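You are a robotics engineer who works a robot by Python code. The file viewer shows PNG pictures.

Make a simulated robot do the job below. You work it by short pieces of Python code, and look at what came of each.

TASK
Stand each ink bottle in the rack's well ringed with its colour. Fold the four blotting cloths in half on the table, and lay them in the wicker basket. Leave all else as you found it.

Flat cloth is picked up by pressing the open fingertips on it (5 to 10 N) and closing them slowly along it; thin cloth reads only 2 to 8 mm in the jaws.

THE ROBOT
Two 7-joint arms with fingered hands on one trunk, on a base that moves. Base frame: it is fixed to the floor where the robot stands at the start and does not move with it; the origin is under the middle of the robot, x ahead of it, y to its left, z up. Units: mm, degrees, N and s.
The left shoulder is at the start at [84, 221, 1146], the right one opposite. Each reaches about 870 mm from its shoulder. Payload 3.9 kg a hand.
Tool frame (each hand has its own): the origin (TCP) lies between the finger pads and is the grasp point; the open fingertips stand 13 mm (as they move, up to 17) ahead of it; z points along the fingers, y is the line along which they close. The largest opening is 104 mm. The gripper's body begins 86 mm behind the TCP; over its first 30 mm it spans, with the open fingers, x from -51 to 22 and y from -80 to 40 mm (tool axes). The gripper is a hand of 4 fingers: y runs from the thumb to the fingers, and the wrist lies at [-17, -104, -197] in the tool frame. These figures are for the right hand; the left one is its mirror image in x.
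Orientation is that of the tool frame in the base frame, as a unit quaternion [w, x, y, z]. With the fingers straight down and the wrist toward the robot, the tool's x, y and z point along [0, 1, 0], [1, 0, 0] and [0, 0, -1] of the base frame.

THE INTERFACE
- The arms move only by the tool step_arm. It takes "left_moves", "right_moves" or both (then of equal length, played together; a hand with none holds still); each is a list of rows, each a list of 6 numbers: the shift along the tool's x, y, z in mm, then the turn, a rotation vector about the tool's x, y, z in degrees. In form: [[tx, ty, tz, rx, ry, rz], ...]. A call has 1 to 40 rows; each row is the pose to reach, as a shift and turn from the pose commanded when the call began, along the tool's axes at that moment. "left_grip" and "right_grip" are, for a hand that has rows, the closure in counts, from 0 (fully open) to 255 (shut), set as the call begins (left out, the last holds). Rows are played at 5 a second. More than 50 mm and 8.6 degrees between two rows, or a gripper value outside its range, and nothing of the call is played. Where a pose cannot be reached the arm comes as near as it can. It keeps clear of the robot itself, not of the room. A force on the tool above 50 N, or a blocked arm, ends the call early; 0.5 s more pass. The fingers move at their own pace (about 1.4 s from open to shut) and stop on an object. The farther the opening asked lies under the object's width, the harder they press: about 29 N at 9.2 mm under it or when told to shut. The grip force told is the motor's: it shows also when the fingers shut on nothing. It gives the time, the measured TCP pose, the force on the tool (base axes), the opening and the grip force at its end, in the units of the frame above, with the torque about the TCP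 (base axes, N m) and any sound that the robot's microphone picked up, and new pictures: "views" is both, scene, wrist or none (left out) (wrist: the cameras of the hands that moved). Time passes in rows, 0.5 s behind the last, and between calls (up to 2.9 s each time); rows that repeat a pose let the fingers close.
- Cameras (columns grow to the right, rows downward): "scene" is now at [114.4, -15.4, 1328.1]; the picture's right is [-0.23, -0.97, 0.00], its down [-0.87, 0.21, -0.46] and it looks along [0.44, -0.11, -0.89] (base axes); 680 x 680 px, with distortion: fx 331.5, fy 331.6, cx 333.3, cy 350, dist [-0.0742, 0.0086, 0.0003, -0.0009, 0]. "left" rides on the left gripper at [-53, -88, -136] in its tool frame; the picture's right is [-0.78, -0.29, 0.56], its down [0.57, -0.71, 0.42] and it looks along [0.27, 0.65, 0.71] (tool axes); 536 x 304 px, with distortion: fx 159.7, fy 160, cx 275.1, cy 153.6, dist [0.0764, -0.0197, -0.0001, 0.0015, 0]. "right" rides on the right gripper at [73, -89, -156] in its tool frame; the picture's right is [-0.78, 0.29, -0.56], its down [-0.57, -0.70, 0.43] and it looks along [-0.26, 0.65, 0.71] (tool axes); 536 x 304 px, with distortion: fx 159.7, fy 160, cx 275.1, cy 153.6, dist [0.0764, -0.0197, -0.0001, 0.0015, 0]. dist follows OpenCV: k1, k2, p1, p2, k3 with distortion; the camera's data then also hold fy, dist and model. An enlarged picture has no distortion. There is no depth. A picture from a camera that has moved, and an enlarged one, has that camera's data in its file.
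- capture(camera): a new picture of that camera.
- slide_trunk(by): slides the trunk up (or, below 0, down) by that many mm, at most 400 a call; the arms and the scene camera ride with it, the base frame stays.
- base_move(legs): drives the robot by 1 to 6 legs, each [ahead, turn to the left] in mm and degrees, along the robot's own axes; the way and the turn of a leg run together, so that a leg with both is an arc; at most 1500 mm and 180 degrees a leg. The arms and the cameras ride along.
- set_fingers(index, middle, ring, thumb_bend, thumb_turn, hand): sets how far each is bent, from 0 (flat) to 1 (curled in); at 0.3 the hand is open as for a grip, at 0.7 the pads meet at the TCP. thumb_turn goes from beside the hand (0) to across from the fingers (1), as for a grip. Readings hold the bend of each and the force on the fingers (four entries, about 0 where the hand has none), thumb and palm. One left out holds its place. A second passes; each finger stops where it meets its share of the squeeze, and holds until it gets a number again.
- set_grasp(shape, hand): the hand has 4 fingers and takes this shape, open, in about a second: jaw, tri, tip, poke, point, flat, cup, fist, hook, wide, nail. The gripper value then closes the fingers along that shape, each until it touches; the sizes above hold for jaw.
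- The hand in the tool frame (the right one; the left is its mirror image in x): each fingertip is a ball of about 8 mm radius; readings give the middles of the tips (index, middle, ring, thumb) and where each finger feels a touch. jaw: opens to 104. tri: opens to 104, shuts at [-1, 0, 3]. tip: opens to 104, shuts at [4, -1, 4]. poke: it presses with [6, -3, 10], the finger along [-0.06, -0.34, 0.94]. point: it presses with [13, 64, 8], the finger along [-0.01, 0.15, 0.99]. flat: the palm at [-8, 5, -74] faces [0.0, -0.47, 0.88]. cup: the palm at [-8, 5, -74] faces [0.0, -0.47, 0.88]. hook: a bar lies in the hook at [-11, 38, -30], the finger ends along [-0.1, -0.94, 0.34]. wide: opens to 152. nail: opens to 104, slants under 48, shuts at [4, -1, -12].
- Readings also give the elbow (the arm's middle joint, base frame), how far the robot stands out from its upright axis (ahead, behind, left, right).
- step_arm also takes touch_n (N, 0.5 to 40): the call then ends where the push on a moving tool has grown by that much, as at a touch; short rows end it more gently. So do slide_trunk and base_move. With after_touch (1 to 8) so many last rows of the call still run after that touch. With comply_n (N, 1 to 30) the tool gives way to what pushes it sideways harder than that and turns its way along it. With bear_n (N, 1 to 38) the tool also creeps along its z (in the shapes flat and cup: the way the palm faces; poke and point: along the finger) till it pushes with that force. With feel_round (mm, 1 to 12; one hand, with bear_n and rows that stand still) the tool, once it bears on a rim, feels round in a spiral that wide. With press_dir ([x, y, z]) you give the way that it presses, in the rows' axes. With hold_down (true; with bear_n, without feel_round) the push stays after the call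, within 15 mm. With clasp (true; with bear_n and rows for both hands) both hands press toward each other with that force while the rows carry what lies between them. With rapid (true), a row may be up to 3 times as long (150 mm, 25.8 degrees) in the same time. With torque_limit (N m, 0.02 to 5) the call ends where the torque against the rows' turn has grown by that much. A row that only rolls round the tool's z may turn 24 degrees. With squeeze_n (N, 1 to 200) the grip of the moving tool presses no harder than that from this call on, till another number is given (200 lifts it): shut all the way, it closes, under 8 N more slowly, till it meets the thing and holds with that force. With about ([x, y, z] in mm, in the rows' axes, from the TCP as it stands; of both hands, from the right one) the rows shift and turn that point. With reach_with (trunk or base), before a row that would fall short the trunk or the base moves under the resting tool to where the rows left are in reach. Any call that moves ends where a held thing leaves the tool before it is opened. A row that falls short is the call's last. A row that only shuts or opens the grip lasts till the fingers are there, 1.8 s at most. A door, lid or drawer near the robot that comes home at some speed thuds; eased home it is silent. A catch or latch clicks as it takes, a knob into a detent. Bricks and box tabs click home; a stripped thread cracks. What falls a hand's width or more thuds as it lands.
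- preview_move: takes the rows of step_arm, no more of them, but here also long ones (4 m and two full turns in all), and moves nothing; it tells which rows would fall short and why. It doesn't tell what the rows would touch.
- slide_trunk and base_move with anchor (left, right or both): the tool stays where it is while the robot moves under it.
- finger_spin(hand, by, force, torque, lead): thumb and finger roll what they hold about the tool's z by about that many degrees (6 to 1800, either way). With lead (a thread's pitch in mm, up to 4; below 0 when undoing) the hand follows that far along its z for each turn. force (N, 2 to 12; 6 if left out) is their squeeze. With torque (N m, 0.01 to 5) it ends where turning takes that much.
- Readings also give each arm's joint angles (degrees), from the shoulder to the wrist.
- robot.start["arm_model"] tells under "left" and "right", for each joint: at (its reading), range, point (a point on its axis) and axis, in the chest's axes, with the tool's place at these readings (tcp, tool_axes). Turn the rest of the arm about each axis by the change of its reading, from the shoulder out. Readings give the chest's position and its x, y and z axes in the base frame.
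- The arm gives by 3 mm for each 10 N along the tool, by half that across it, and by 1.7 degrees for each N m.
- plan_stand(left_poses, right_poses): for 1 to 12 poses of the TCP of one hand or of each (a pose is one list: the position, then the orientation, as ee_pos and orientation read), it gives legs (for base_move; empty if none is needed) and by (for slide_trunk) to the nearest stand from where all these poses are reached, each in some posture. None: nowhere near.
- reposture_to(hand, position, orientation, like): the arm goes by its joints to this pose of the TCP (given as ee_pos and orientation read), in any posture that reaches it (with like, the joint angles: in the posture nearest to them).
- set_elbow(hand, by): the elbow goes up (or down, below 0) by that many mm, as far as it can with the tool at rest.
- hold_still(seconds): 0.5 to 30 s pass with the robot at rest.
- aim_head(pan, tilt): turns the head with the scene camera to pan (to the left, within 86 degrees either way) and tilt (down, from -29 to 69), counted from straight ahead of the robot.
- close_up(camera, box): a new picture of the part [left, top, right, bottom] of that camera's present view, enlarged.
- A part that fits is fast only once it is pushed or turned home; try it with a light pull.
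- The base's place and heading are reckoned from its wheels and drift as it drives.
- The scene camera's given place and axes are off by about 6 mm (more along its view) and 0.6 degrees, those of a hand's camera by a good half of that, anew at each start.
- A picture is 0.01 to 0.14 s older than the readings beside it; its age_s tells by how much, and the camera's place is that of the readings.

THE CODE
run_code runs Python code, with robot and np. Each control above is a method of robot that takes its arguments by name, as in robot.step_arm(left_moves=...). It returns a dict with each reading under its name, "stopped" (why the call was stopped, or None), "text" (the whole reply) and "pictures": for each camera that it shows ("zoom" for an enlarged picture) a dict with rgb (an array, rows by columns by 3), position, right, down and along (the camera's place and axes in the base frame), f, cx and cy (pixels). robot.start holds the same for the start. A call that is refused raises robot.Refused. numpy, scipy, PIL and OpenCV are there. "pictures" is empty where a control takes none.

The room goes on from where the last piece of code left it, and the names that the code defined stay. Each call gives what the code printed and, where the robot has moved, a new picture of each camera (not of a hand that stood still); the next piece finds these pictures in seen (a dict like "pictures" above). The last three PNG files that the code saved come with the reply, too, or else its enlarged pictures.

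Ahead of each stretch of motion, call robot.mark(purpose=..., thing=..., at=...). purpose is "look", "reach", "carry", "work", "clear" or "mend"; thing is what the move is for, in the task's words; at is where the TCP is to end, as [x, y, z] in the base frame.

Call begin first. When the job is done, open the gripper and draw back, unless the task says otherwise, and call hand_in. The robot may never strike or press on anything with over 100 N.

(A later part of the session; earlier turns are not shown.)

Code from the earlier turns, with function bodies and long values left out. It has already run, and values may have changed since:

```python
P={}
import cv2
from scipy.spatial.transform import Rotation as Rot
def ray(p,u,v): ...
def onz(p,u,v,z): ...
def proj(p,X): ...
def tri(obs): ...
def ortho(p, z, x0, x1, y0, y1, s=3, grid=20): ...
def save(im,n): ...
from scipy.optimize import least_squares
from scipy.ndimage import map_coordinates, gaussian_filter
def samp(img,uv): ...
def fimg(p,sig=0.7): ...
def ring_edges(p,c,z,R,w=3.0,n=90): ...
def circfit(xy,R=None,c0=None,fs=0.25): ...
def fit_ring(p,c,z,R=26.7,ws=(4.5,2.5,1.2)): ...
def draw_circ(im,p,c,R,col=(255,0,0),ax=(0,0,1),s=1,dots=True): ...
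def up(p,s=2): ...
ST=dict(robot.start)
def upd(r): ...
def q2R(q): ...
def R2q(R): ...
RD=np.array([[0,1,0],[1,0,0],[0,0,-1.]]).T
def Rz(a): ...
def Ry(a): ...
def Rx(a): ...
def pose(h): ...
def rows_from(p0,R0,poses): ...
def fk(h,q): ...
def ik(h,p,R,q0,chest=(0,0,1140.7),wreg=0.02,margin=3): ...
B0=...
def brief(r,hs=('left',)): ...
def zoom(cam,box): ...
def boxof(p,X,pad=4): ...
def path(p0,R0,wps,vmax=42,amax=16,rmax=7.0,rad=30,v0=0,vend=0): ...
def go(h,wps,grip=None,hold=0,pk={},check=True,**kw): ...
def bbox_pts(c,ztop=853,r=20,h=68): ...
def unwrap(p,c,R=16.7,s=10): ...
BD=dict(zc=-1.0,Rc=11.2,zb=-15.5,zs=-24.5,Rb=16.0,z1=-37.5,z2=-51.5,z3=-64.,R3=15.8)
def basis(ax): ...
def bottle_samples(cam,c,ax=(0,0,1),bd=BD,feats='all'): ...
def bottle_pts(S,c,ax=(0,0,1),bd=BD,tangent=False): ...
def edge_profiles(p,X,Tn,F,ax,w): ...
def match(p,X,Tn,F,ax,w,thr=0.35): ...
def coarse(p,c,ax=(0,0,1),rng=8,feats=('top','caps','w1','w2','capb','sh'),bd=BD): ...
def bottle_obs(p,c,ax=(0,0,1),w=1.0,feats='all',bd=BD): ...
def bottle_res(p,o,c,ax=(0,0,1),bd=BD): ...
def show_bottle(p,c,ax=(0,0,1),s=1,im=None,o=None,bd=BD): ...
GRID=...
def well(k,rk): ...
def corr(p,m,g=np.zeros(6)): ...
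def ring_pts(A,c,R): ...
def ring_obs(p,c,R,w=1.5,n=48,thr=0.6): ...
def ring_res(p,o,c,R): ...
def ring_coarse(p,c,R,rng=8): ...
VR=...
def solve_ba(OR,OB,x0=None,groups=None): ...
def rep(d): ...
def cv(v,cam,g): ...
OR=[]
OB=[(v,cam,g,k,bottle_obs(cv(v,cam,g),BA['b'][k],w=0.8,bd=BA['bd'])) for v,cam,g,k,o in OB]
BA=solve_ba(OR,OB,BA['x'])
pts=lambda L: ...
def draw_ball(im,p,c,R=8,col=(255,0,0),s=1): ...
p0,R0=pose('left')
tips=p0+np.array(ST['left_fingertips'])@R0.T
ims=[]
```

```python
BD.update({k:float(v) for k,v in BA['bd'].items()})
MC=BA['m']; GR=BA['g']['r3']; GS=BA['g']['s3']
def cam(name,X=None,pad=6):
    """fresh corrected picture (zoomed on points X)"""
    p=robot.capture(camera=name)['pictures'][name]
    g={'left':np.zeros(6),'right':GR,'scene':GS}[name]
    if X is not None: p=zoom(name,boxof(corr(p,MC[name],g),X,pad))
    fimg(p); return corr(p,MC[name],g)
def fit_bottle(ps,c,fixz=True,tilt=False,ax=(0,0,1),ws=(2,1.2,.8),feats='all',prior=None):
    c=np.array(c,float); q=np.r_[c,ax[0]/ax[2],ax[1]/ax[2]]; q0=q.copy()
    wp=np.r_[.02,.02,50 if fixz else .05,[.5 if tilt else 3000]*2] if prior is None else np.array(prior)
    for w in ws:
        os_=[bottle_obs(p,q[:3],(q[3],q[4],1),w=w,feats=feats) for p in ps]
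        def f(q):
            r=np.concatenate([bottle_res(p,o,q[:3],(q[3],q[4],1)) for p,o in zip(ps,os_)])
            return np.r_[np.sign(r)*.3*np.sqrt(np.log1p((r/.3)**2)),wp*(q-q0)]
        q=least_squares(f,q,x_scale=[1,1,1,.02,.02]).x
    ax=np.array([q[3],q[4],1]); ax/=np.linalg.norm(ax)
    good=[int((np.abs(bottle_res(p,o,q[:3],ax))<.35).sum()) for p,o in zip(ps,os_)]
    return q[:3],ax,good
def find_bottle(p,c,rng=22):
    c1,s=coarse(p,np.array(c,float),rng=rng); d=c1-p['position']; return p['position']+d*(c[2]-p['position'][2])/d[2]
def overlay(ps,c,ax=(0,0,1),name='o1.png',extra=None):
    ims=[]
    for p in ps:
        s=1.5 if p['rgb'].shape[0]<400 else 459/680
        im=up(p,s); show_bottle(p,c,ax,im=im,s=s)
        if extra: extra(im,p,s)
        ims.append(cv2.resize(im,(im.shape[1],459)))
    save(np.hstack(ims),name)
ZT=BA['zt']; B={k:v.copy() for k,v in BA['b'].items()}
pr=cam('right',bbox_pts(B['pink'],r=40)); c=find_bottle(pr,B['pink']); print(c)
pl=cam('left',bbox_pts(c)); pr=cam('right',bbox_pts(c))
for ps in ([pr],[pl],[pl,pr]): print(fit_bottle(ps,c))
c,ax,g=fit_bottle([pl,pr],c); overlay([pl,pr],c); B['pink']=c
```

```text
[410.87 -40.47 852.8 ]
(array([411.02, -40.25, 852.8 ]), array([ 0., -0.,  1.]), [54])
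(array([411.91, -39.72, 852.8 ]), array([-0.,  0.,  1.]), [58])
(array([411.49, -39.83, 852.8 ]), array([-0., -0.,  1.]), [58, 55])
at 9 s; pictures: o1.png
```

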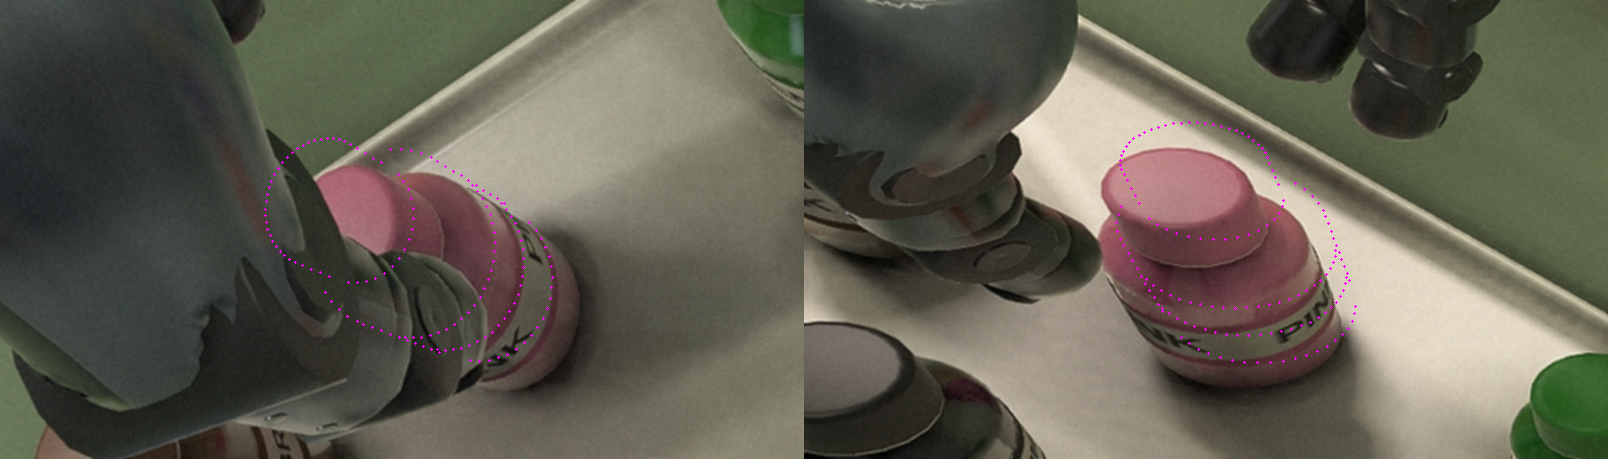

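```python
def grad_imgs(p,sig):
    img=np.stack([gaussian_filter(p['rgb'][...,c].astype(np.float32),sig) for c in range(3)],2)
    ch=img-img.mean(2,keepdims=True); wh=img.min(2)-0.5*np.linalg.norm(ch,axis=2)
    A=np.dstack([img,wh]); return np.gradient(A,axis=1),np.gradient(A,axis=0)
def search_bottle(ps,c,rng=25,step=0.8,ax=(0,0,1),feats=('top','caps','w1','w2','sh'),smm=0.5):
    c=np.array(c,float); g=np.arange(-rng,rng+.01,step); D=np.stack([np.repeat(g,len(g)),np.tile(g,len(g)),np.zeros(len(g)**2)],1); tot=0
    for p in ps:
        S=bottle_samples(p['position'],c,ax,BD,feats); X,Tn,axx=bottle_pts(S,c,ax,BD,True); F=S[0]
        uv=proj(p,X); t=proj(p,X+.1*Tn)-uv; sc=np.median(np.linalg.norm(t,axis=1))/.1; t/=np.linalg.norm(t,axis=1)[:,None]; n=np.stack([-t[:,1],t[:,0]],1)
        sg=np.sign((n*(proj(p,X+.1*axx)-uv)).sum(1)); sg[sg==0]=1; n*=sg[:,None]
        gx,gy=grad_imgs(p,max(.8,smm*sc)); H,W=gx.shape[:2]
        Q=proj(p,(X[None]+D[:,None]).reshape(-1,3)).reshape(len(D),len(X),2)
        ins=(Q[...,0]>0)&(Q[...,0]<W-1)&(Q[...,1]>0)&(Q[...,1]<H-1)
        u=np.clip(np.round(Q[...,0]).astype(int),0,W-1); v=np.clip(np.round(Q[...,1]).astype(int),0,H-1)
        gn=(gx[v,u]*n[None,:,0,None]+gy[v,u]*n[None,:,1,None])*sc; gt=(gx[v,u]*t[None,:,0,None]+gy[v,u]*t[None,:,1,None])*sc
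        G=np.linalg.norm(gn[...,:3],axis=2)-2*np.linalg.norm(gt[...,:3],axis=2)
        G[:,F=='w1']=(-gn[...,3]-2*np.abs(gt[...,3]))[:,F=='w1']; G[:,F=='w2']=(gn[...,3]-2*np.abs(gt[...,3]))[:,F=='w2']
        tot=tot+(np.sqrt(np.clip(G,0,30))*ins).mean(1)
    i=np.argmax(tot); far=np.linalg.norm(D-D[i],axis=1)>4
    return c+D[i],round(float(tot[i]),2),round(float(tot[far].max()),2) if far.any() else 0
for ps in ([pr],[pl],[pl,pr]): print(search_bottle(ps,BA['b']['pink']))
c=search_bottle([pl,pr],BA['b']['pink'])[0]
for ps in ([pr],[pl],[pl,pr]): print(fit_bottle(ps,c))
c,ax,g=fit_bottle([pl,pr],c); overlay([pl,pr],c); B['pink']=c
```

```text
(array([404.39, -42.52, 852.8 ]), 4.03, 1.53)
(array([404.39, -42.52, 852.8 ]), 2.18, 1.37)
(array([404.39, -42.52, 852.8 ]), 6.21, 2.23)
(array([404.5 , -42.68, 852.8 ]), array([ 0., -0.,  1.]), [140])
(array([404.16, -42.53, 852.8 ]), array([ 0., -0.,  1.]), [107])
(array([404.43, -42.63, 852.8 ]), array([ 0., -0.,  1.]), [99, 138])
at 9 s; pictures: o1.png
```

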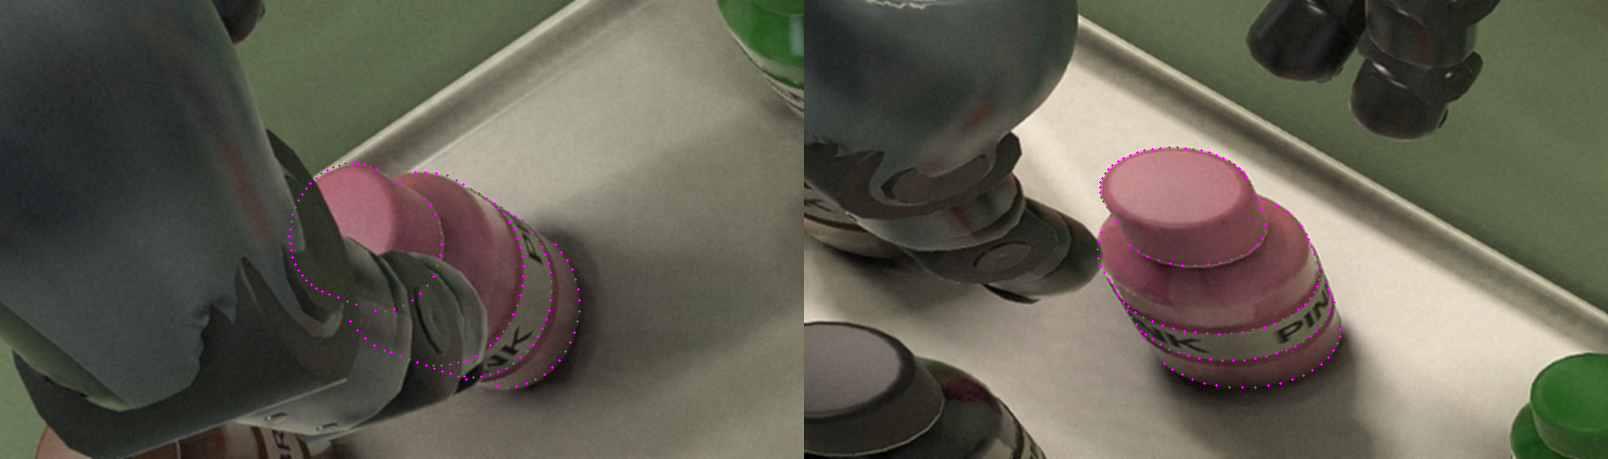

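```python
a,b=cv('l4_f','left','l4'),cv('r4_f','right','r3')
X,e=tri([(a,645/2,480/2),(b,252/2,408/2)]); print(X,e,R0.T@(X-p0))
# side view of the thumb: warp both pictures on the vertical plane through the thumb's middle
def side(p,y,x0,x1,z0,z1,s=6):
    xs=x0+(np.arange(int((x1-x0)*s))+.5)/s; zs=z1-(np.arange(int((z1-z0)*s))+.5)/s
    X=np.stack([np.tile(xs,len(zs)),np.full(len(xs)*len(zs),y),np.repeat(zs,len(xs))],1)
    uv=proj(p,X).reshape(len(zs),len(xs),2).astype(np.float32)
    im=cv2.remap(np.ascontiguousarray(p['rgb']),uv[...,0],uv[...,1],cv2.INTER_CUBIC); im=np.clip(im*1.6,0,255).astype(np.uint8)
    for x in range(int(x0/10+1)*10,int(x1),10):
        cv2.putText(im,str(x),(int((x-x0)*s)-10,10),0,.35,(255,0,0),1)
        for z in range(int(z0/10+1)*10,int(z1),10): cv2.circle(im,(int((x-x0)*s),int((z1-z)*s)),1,(255,0,0),-1); cv2.putText(im,str(z),(0,int((z1-z)*s)+4),0,.35,(255,0,0),1)
    return im
pr2=cam('right',[(330,-62,870),(450,-62,870),(330,-62,980),(450,-62,980)])
save(np.hstack([side(pr2,-70,320,460,860,980)]),'o1.png'); save(np.clip(up(pr2,2)*1.5,0,255).astype(np.uint8),'o2.png')
```

```text
[359.14 -72.23 909.94] [0.7, 0.7] [-10.07 -39.46 -17.13]
at 9 s; pictures: o1.png, o2.png
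```

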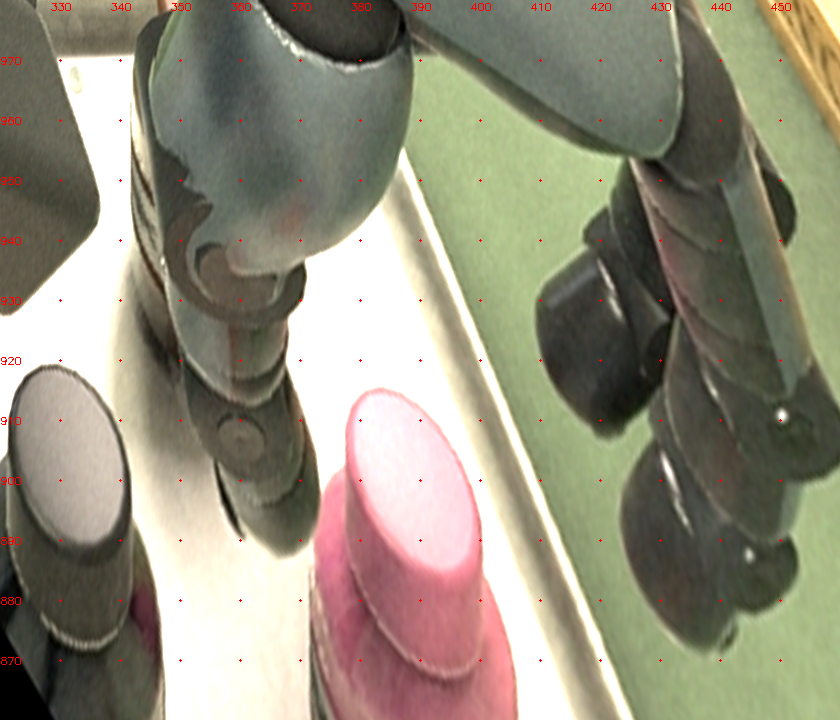

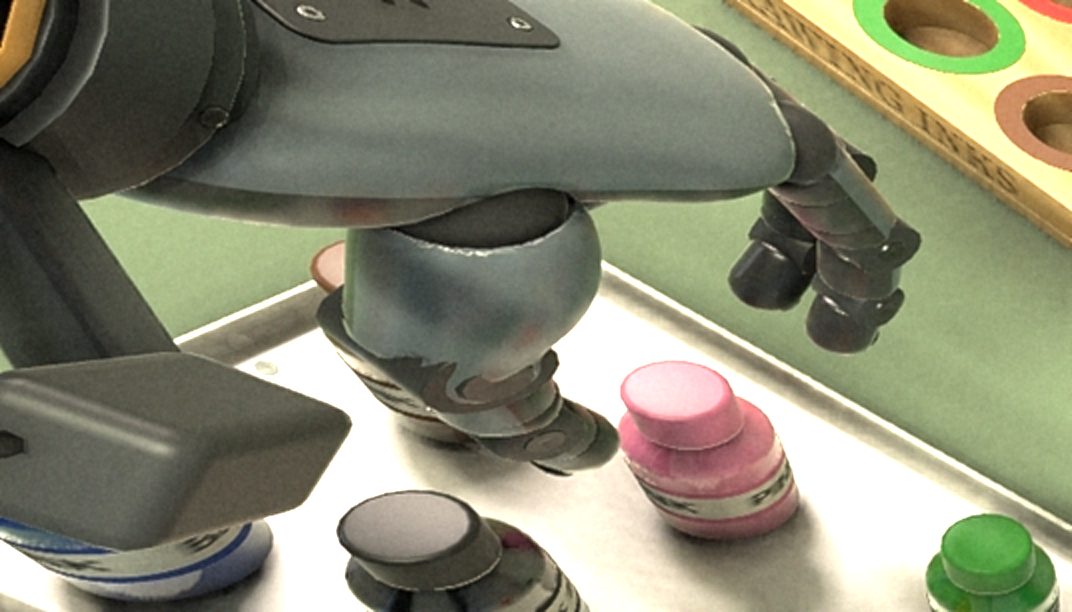

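```python
c=B['pink']; tg=np.array([c[0]-1.5,c[1],848.])
robot.mark(purpose='reach', thing='pink ink bottle', at=tg.round(0).tolist())
r=brief(go('left',[(tg+[0,0,25],RD,14),(tg,RD)],pk=dict(vmax=20,amax=8)))
pl=cam('left',bbox_pts(c,ztop=870,h=90)); pr=cam('right',bbox_pts(c,ztop=870,h=90))
c2,ax,g=fit_bottle([pl,pr],c); print(c2,g)
def tipsdraw(im,p,s):
    p0,R0=pose('left'); tips=p0+np.array(ST['left_fingertips'])@R0.T
    for t in tips[[0,1,3]]: draw_ball(im,p,t,s=s)
overlay([pl,pr],c2,extra=tipsdraw,name='o1.png')
if np.linalg.norm(c2-c)<1.5:
    r=brief(upd(robot.step_arm(left_moves=[[0]*6],left_grip=255,squeeze_n=12)))
    pl=cam('left',bbox_pts(c,ztop=870,h=90)); pr=cam('right',bbox_pts(c,ztop=870,h=90))
    c3,ax,g=fit_bottle([pl,pr],c,fixz=False,tilt=True); print(c3,ax,g)
    overlay([pl,pr],c3,ax,extra=tipsdraw,name='o2.png')
```

```text
t=10.4 stopped=None
 left: pos [404.1, -41.7, 847.9] q [0.001, 0.705, 0.709, 0.0] F [0.1, 0.0, 0.2] M [0.0, 0.03, 0.0] w 46.1 gf 0.1
   tips [[-10.2, 31.1, 3.2], [10.7, 30.7, 4.3], [29.7, -6.8, -54.6], [0.4, -31.7, 3.3]] ff [0.1, 0.0, 0.0, 0.0, 0.0, 0.0] j [26.0, 25.4, -77.9, 112.1, -7.3, -88.2, 86.8]
  left joints allow a turn about the tool's z of: [90.0, -50.0]
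[403.98 -42.2  852.8 ] [56, 64]
t=12.1 stopped=None
 left: pos [403.8, -42.2, 848.3] q [0.001, 0.706, 0.708, 0.0] F [0.0, -0.2, 0.2] M [0.02, 0.01, 0.01] w 10.0 gf 8.1
   tips [[-7.1, 5.9, 4.0], [10.7, 15.9, 3.4], [29.7, -6.8, -54.6], [0.0, -16.7, 3.0]] ff [0.6, 2.6, 0.1, 0.1, 3.0, 0.0] j [26.0, 25.4, -77.8, 112.2, -7.3, -88.2, 86.7]
  left_mean force: [0.13, 0.0, 0.35]
  left_touch: [[-1.4, 3.1, 4.1], [9.6, 8.7, 6.1], None, [3.4, -11.5, 2.9]]
  right_mean force: [0.09, -0.04, -0.04]
  left joints allow a turn about the tool's z of: [90.0, -50.0]
[403.12 -44.9  853.15] [-0.01 -0.05  1.  ] [60, 59]
at 12 s; pictures: scene, left, o1.png, o2.png
```

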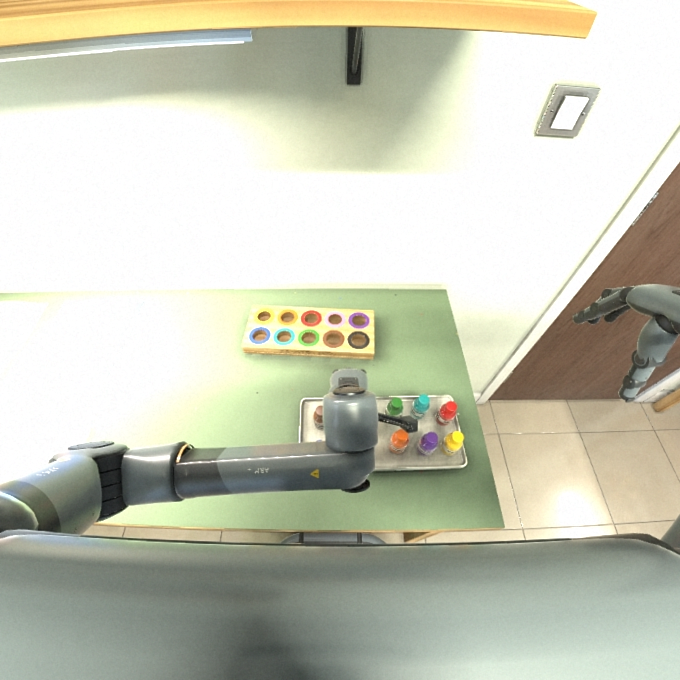

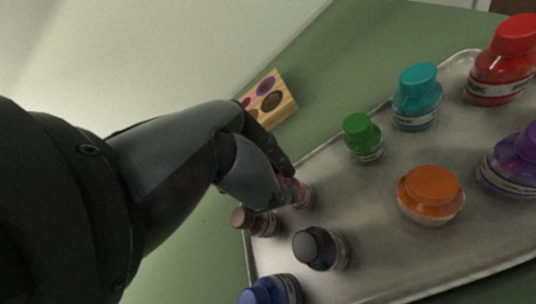

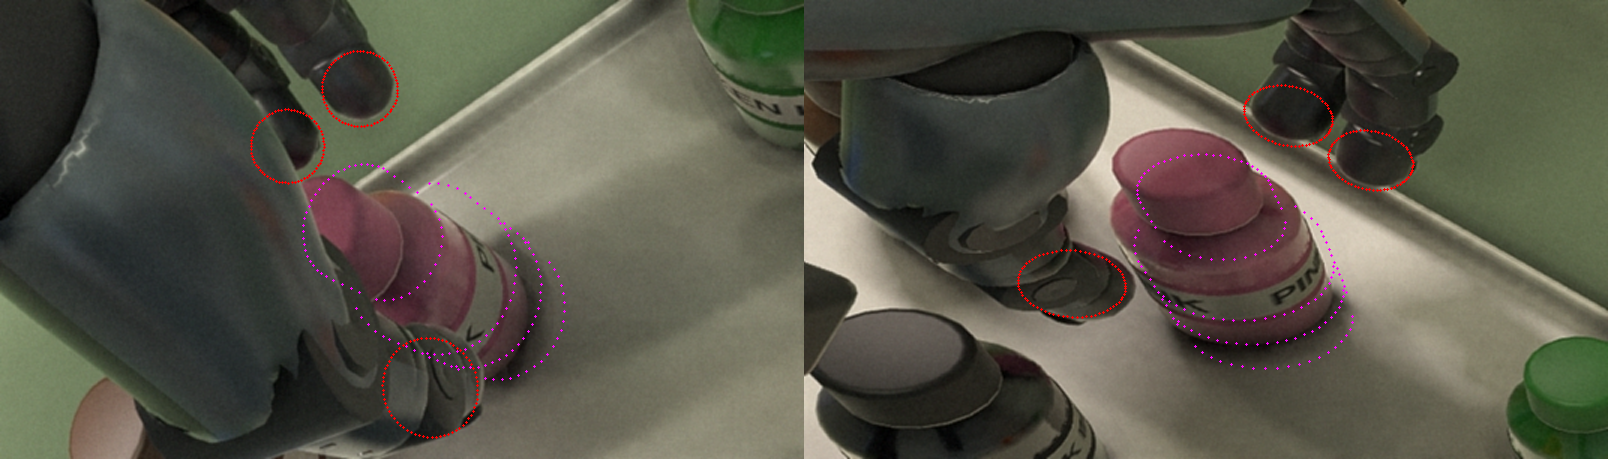

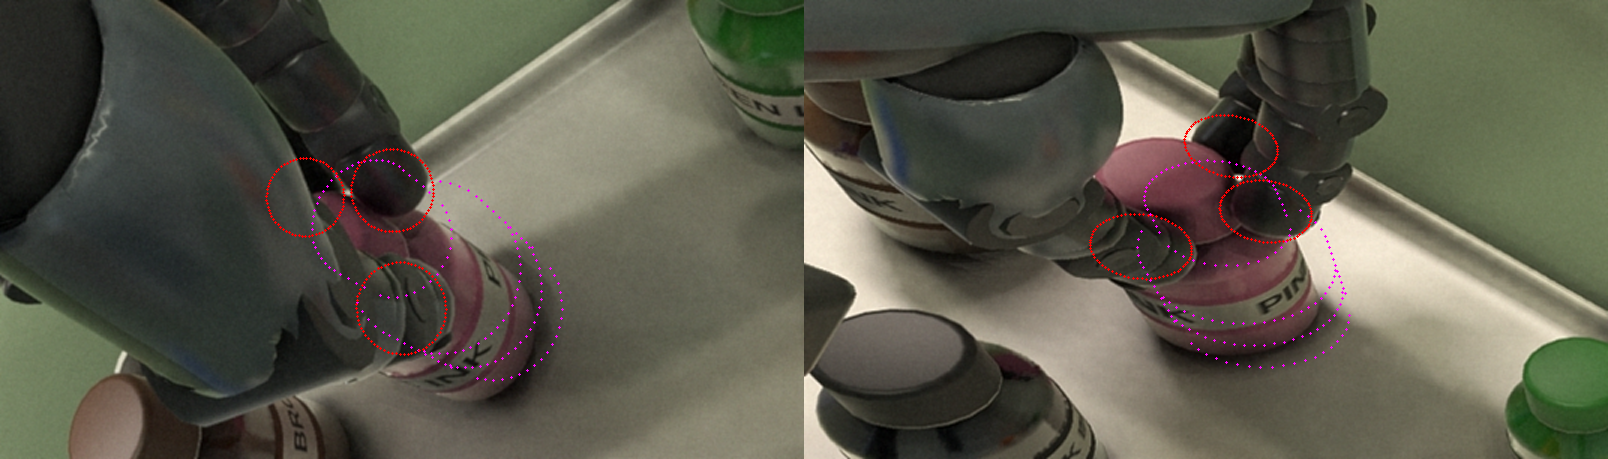

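```python
print('before open',search_bottle([pl,pr],c,rng=20))
robot.mark(purpose='mend', thing='pink ink bottle', at=[403,-32,848])
r=brief(upd(robot.step_arm(left_moves=[[0]*6],left_grip=140)))
def locate(k,rng=22,cams=('left','right'),name='o1.png'):
    c=B[k]; ps=[cam(n,bbox_pts(c,r=20+rng*.6)) for n in cams]
    c1,s1,s2=search_bottle(ps,c,rng=rng)
    ps=[cam(n,bbox_pts(c1,ztop=865,h=85)) for n in cams]
    c2,ax,g=fit_bottle(ps,c1); print(k,'at',c2,'moved',(c2-c)[:2],'score',s1,s2,'inliers',g)
    overlay(ps,c2,extra=tipsdraw,name=name); return c2,g,s1/max(s2,1e-6)
c,g,q=locate('pink'); B['pink']=c
```

```text
before open (array([402.83, -33.83, 852.8 ]), 5.01, 1.88)
t=13.7 stopped=None
 left: pos [403.8, -42.1, 848.2] q [0.001, 0.706, 0.708, 0.0] F [0.1, 0.2, 0.1] M [-0.01, 0.03, 0.0] w 46.8 gf 0.0
   tips [[-9.3, 31.3, 3.1], [11.4, 31.1, 4.4], [29.7, -6.8, -54.6], [-0.1, -32.4, 3.9]] ff [0.0, 0.0, 0.1, 0.1, 0.1, 0.0] j [26.0, 25.4, -77.8, 112.2, -7.3, -88.2, 86.8]
  left_mean force: [0.02, 0.0, 0.24]
  right_mean force: [0.11, 0.04, 0.02]
  left joints allow a turn about the tool's z of: [90.0, -50.0]
pink at [402.96 -33.46 852.8 ] moved [-1.47  9.17] score 5.7 2.0 inliers [96, 140]
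at 14 s; pictures: scene, left, o1.png
```

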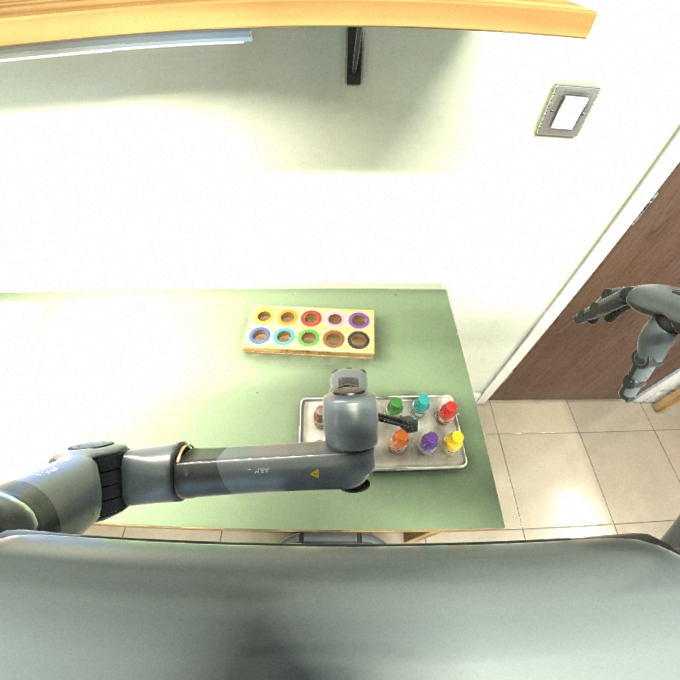

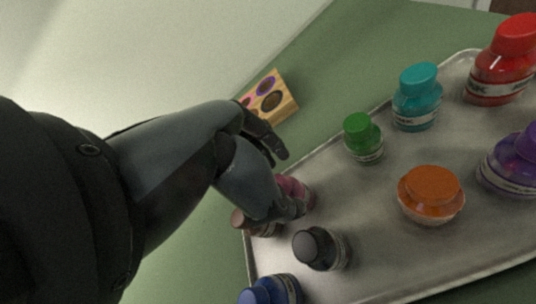

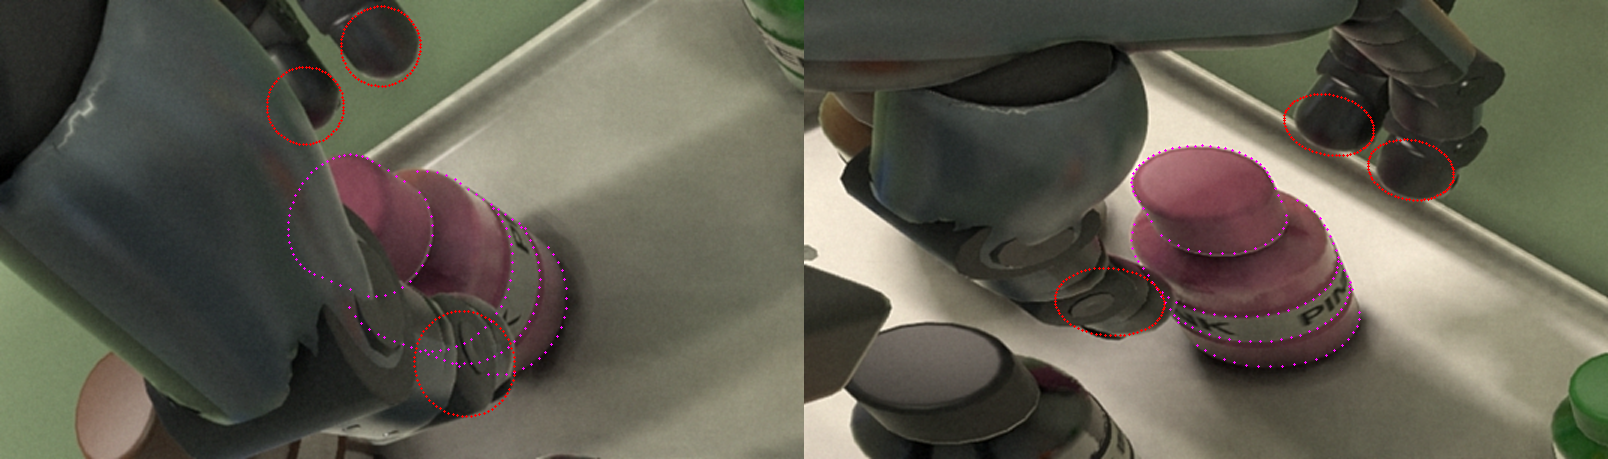

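```python
def gtarget(c): return np.array([c[0]-1.0,c[1]-0.7,848.])
tg=gtarget(B['pink'])
robot.mark(purpose='reach', thing='pink ink bottle', at=tg.round(0).tolist())
r=brief(go('left',[(tg,RD)],pk=dict(vmax=10,amax=6)))
c,g,q=locate('pink',rng=12); B['pink']=c
e=gtarget(c)-pose('left')[0]; print('err',e)
def held(name='o2.png',cams=('left','right'),guess=None):
    """bottle pose in the tool frame from pictures"""
    p0,R0=pose('left'); cT,aT=guess if guess is not None else (np.array([.7,1,-4.8]),np.array([0,0,-1.]))
    c=p0+R0@cT; ax=R0@aT
    ps=[cam(n,bbox_pts(c,ztop=c[2]+8,h=85)) for n in cams]
    c1,s1,s2=search_bottle(ps,c,rng=6,step=.5,ax=ax)
    c2,ax,g=fit_bottle(ps,c1,fixz=False,tilt=True,ax=ax,ws=(2,1.5,1,.8))
    overlay(ps,c2,ax,extra=tipsdraw,name=name)
    cT=R0.T@(c2-p0); aT=R0.T@ax; print('held: top',cT,'tilt deg',np.degrees(aT[:2]),'bottom',cT-70*aT,'inliers',g,'score',s1,s2); return cT,aT
if np.linalg.norm(e[:2])<2 and q>1.6:
    r=brief(upd(robot.step_arm(left_moves=[[0]*6],left_grip=255,squeeze_n=12)))
    H=held()
```

```text
t=14.7 stopped=None
 left: pos [401.9, -33.9, 848.2] q [0.001, 0.706, 0.708, 0.0] F [0.0, -0.1, 0.2] M [0.02, 0.01, 0.02] w 47.1 gf 0.0
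   tips [[-9.3, 31.3, 3.1], [11.4, 31.1, 4.4], [29.7, -6.8, -54.6], [-0.1, -32.4, 3.9]] ff [0.0, 0.0, 0.0, 0.0, 0.0, 0.0] j [25.3, 26.9, -77.7, 113.5, -7.6, -87.9, 86.6]
  left joints allow a turn about the tool's z of: [90.0, -50.0]
pink at [402.97 -33.38 852.8 ] moved [0.01 0.08] score 5.88 2.54 inliers [77, 144]
err [ 0.07 -0.18 -0.2 ]
t=16.6 stopped=None
 left: pos [401.8, -34.1, 848.3] q [0.001, 0.706, 0.708, 0.0] F [-0.1, -0.1, 0.5] M [0.03, 0.0, 0.01] w 16.6 gf 7.1
   tips [[-7.1, 14.2, 3.6], [11.0, 13.2, 4.2], [30.5, -7.4, -54.8], [-0.7, -18.9, 3.2]] ff [1.5, 3.4, 0.0, 0.0, 5.2, 0.0] j [25.3, 26.9, -77.7, 113.5, -7.6, -87.9, 86.6]
  left_mean force: [0.12, -0.05, 0.28]
  left_touch: [[-4.9, 8.0, 4.1], [8.2, 7.0, 4.3], None, [0.9, -13.4, 2.9]]
  right_mean force: [0.2, -0.05, 0.1]
  left joints allow a turn about the tool's z of: [90.0, -50.0]
held: top [ 0.48 -1.55 -4.58] tilt deg [-0.36  0.01] bottom [ 0.93 -1.56 65.42] inliers [111, 128] score 6.03 2.21
at 17 s; pictures: scene, left, o1.png, o2.png
```

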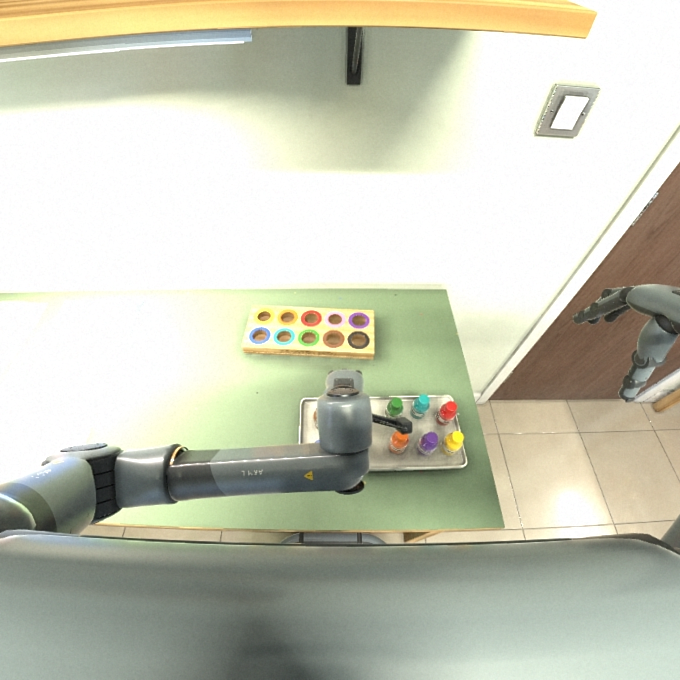

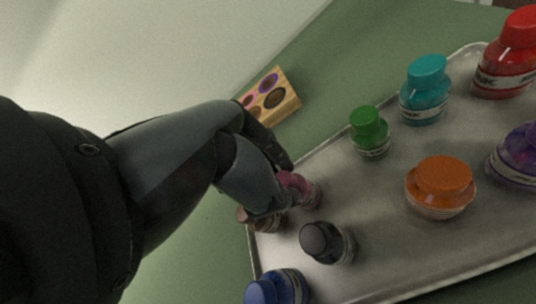

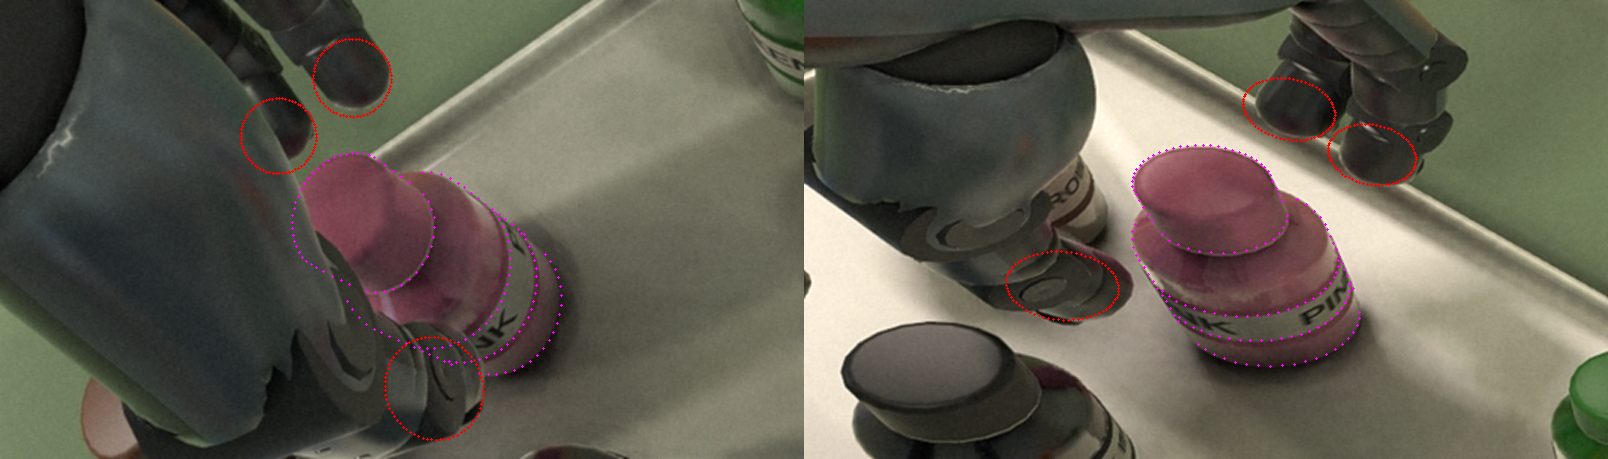

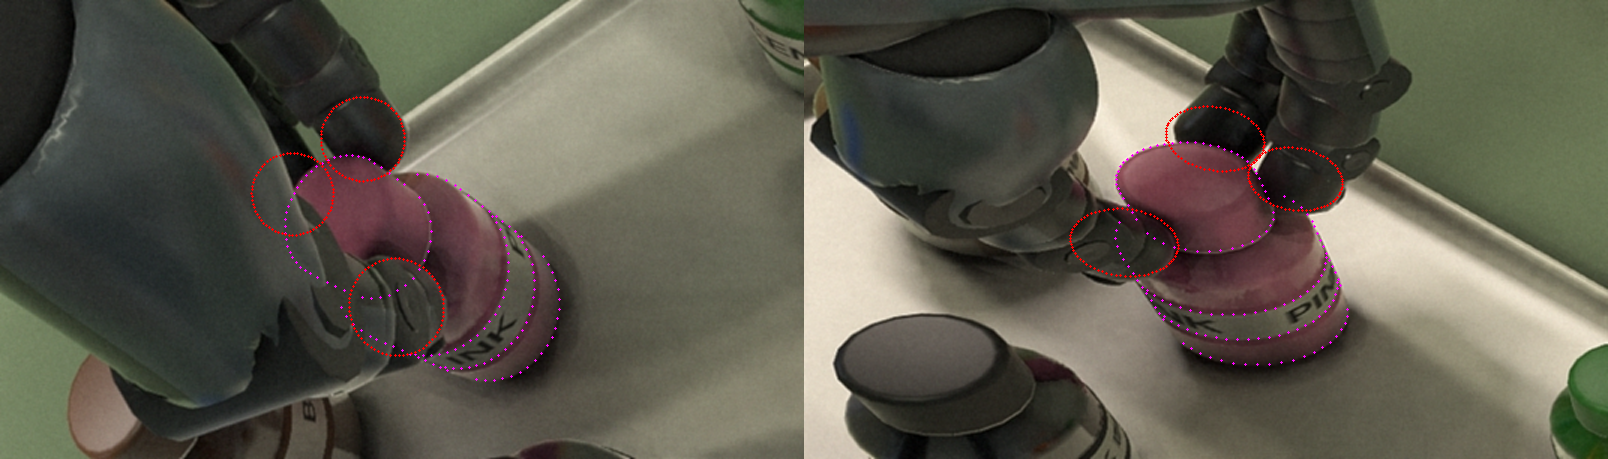

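```python
RK=BA['rk'].copy(); HB=70.
def hover_pose(k,H,gap=7,off=np.zeros(3)):
    cT,aT=H; w=well(k,RK)+off
    # turn the tool so that the bottle stands upright
    a=RD@aT; rv=np.cross(a,[0,0,1.]); R=Rot.from_rotvec(rv).as_matrix()@RD
    return w+[0,0,gap]-R@(cT-HB*aT),R
def fit_rack(p,ks,rk=None,fixz=True,ws=(3,1.5,.8),search=False):
    rk=(RK if rk is None else rk).copy(); r0=rk.copy()
    for w in ws:
        os_=[ring_obs(p,well(k,rk),rk[5],w,n=72) for k in ks]
        def mk(q): r=r0.copy(); r[:4]+=q; return r
        def f(q):
            r=np.concatenate([ring_res(p,o,well(k,mk(q)),r0[5]) for k,o in zip(ks,os_) if len(o[0])])
            return np.r_[np.sign(r)*.2*np.sqrt(np.log1p((r/.2)**2)),q*np.r_[.01,.01,30 if fixz else .01,1]]
        q=least_squares(f,rk[:4]-r0[:4]).x; rk=mk(q)
    return rk,[int((np.abs(ring_res(p,o,well(k,rk),rk[5]))<.3).sum()) if len(o[0]) else 0 for k,o in zip(ks,os_)]
def near(k):
    i,j=GRID[k]; return [k]+[n for n,(a,b) in GRID.items() if n!=k and abs(b-j)<=1]
def align(k,H,cams=('left','right','scene'),name='o1.png'):
    p0,R0=pose('left'); c=p0+R0@H[0]; ax=R0@H[1]; w=well(k,RK); ps=[]; out={}
    X=np.array(bbox_pts(c,ztop=c[2]-5,h=60)+[w+[a*32,b*32,0] for a in(-1,1) for b in(-1,1)])
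    for n in cams:
        p=cam(n,X,3); pw=cam(n,np.array([well(j,RK)+[a*28,b*28,0] for j in near(k) for a in(-1,1) for b in(-1,1)]),3)
        rk,g=fit_rack(pw,near(k)); rk,g1=fit_rack(p,near(k),rk,ws=(1,.7)); d=well(k,rk)-w
        rz,_=fit_rack(pw,near(k),rk,fixz=False,ws=(1,.7))
        print(f' {n}: ring off {d[:2]} inl {g} {g1[0]}; free z {(well(k,rz)-w)}')
        p=dict(p); p['position']=p['position']-d; ps.append(p)   # shift the camera so that the rings sit on the model
    c1,s1,s2=search_bottle(ps,c,rng=6,step=.5,ax=ax)
    for p,n in zip(ps,cams):
        cc,a,g=fit_bottle([p],c1,ax=ax,ws=(1.5,1,.8),prior=[.02,.02,3,100,100]); print(f' {n} alone: bottom-well',cc-HB*a-w,g)
    c2,a,g=fit_bottle(ps,c1,fixz=False,tilt=True,ax=ax,ws=(1.5,1,.8))
    e=c2-HB*a-w; print(' all: bottom-well',e,'tilt',np.degrees(a[:2]),g,'| by arm',c-HB*ax-w,'score',s1,s2)
    def ex(im,p,s):
        draw_circ(im,p,w,RK[5],(0,255,255),s=s); draw_circ(im,p,w,18,(0,255,0),s=s)
    overlay(ps,c2,a,name=name,extra=ex); return e,a,g
k='pink'; tp,tR=hover_pose(k,H); p0,_=pose('left'); print(tp)
robot.mark(purpose='carry', thing='pink ink bottle', at=(tp-[0,0,28]).round(0).tolist())
r=brief(go('left',[(p0+[0,0,62],RD,45),(tp+[0,0,30],tR,26),(tp,tR)]))
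e,a,g=align(k,H)
```

```text
[664.15  -5.65 881.04]
t=19.3 stopped=None
 left: pos [664.2, -6.7, 880.9] q [-0.001, 0.708, 0.706, -0.003] F [0.1, 0.0, -0.1] M [0.02, 0.07, 0.01] w 13.7 gf 11.6
   tips [[-7.1, 14.2, 3.6], [11.0, 13.2, 4.2], [30.2, -5.5, -63.9], [-0.3, -18.0, 1.7]] ff [4.7, 7.4, 0.0, 0.1, 11.4, 0.1] j [48.6, 18.6, -60.8, 73.1, 18.3, -65.6, 65.9]
  left_touch: [[-4.8, 8.5, 3.4], [8.3, 7.9, 4.2], None, [0.8, -12.0, 3.0]]
  left joints allow a turn about the tool's z of: [90.0, -60.0]
 left: ring off [1.57 0.96] inl [46, 56, 55, 63, 43, 42] 55; free z [1.09 0.85 0.82]
 right: ring off [ 0.55 -0.35] inl [44, 71, 58, 62, 57, 62] 54; free z [-0.42 -0.71  0.99]
 scene: ring off [-0.19  0.02] inl [23, 70, 72, 61, 49, 13] 41; free z [-1.22 -0.04  1.12]
 left alone: bottom-well [-1.39 -3.17  6.89] [80]
 right alone: bottom-well [-0.95 -2.82  6.91] [97]
 scene alone: bottom-well [-1.41 -2.65  6.87] [61]
 all: bottom-well [-1.73 -3.89  6.57] tilt [2.16 1.87] [113, 116, 65] | by arm [-0.32 -0.82  6.88] score 7.33 2.58
at 19 s; pictures: scene, left
```

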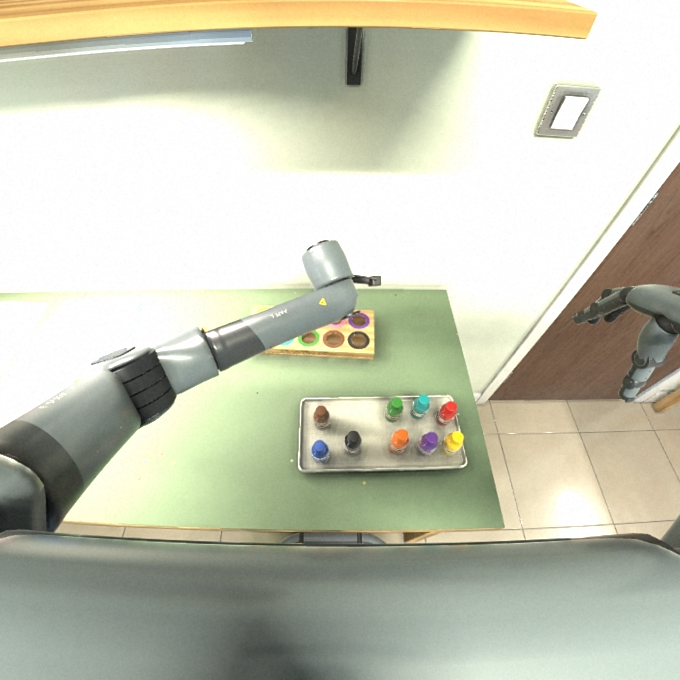

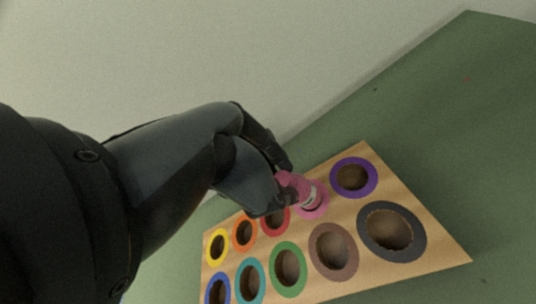

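View /workdir/runs/start0/o1.png

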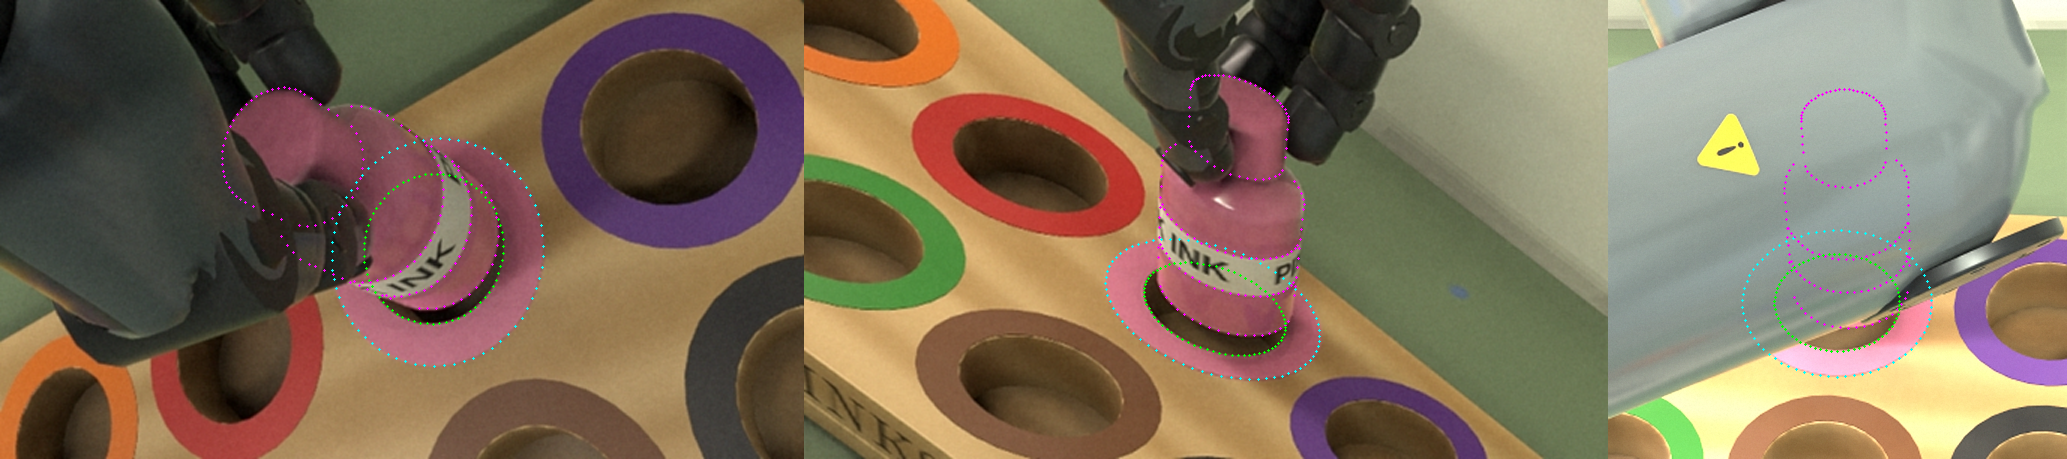

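```python
HB=68.
def align(k,H,cams=('left','right'),name='o1.png',verbose=False):
    p0,R0=pose('left'); c=p0+R0@H[0]; ax=R0@H[1]; w=well(k,RK); ps=[]; offs={}
    X=np.array(bbox_pts(c,ztop=c[2]-5,h=60)+[w+[a*32,b*32,0] for a in(-1,1) for b in(-1,1)])
    for n in cams:
        p=cam(n,X,3); pw=cam(n,np.array([well(j,RK)+[a*28,b*28,0] for j in near(k) for a in(-1,1) for b in(-1,1)]),3)
        rk,g=fit_rack(pw,near(k)); rk,g1=fit_rack(p,near(k),rk,ws=(1,.7)); d=well(k,rk)-w; offs[n]=d
        print(f' {n}: ring off {d[:2]} inl {g} {g1[0]}',end=';')
        p=dict(p); p['position']=p['position']-d; ps.append(p)
    c1,s1,s2=search_bottle(ps,c,rng=6,step=.5,ax=ax)
    c2,a,g=fit_bottle(ps,c1,fixz=False,tilt=True,ax=ax,ws=(2,1.5,1,.8))
    e=c2-HB*a-w; print('\n bottom-well',e,'tilt',np.degrees(a[:2]),g,'| by arm',c-HB*ax-w,'score',s1,s2)
    def ex(im,p,s):
        draw_circ(im,p,w,RK[5],(0,255,255),s=s); draw_circ(im,p,w,18,(0,255,0),s=s)
    overlay(ps,c2,a,name=name,extra=ex)
    Hn=(R0.T@(c2+offs['left']-p0),R0.T@a)
    return dict(e=e,a=a,g=g,H=Hn,off=offs['left'],offs=offs,q=s1/max(s2,1e-6))
def fixed_pose(A,gap):
    """tool pose that puts the bottle upright with its foot 'gap' over the well's mouth"""
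    p0,R0=pose('left'); cT,aT=A['H']; foot=p0+R0@(cT-HB*aT)
    R=Rot.from_rotvec(np.cross(A['a'],[0,0,1.])).as_matrix()@R0
    return foot-A['e']+[0,0,gap]-R@(cT-HB*aT),R
A=align(k,H); H=A['H']
tp,tR=fixed_pose(A,4); print(tp,H)
r=brief(go('left',[(tp,tR)],pk=dict(vmax=6,amax=6,rmax=2)))
A=align(k,H); H=A['H']
```

```text
left: ring off [1.59 0.96] inl [46, 53, 55, 64, 46, 44] 61; right: ring off [ 0.53 -0.36] inl [45, 71, 57, 61, 54, 62] 55;
 bottom-well [-1.65 -3.8   8.39] tilt [2.33 1.99] [111, 118] | by arm [-0.31 -0.82  8.88] score 7.25 2.35
[663.25  -5.13 876.53] (array([ 1.08,  1.07, -4.02]), array([ 0.03,  0.03, -1.  ]))
t=20.3 stopped=None
 left: pos [663.6, -5.0, 875.2] q [0.004, 0.708, 0.705, 0.023] F [0.0, -0.1, -0.6] M [0.02, 0.01, 0.02] w 13.9 gf 12.2
   tips [[-7.8, 13.3, 4.1], [11.3, 11.1, 3.2], [30.2, -5.5, -63.9], [-0.3, -18.0, 1.7]] ff [4.5, 8.1, 0.2, 0.0, 11.8, 0.1] j [47.9, 18.5, -62.4, 73.1, 14.2, -65.2, 67.9]
  left_touch: [[-4.3, 9.2, 4.2], [6.8, 8.5, 4.0], None, [0.6, -12.5, 2.5]]
  left joints allow a turn about the tool's z of: [90.0, -60.0]
 left: ring off [1.58 0.98] inl [48, 72, 69, 68, 50, 36] 62; right: ring off [ 0.57 -0.14] inl [53, 71, 57, 56, 58, 60] 53;
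 bottom-well [ 0.51 -0.27  4.13] tilt [-1.14 -0.57] [118, 118] | by arm [2.15 0.75 2.67] score 7.39 2.08
at 20 s; pictures: scene, left, o1.png
```

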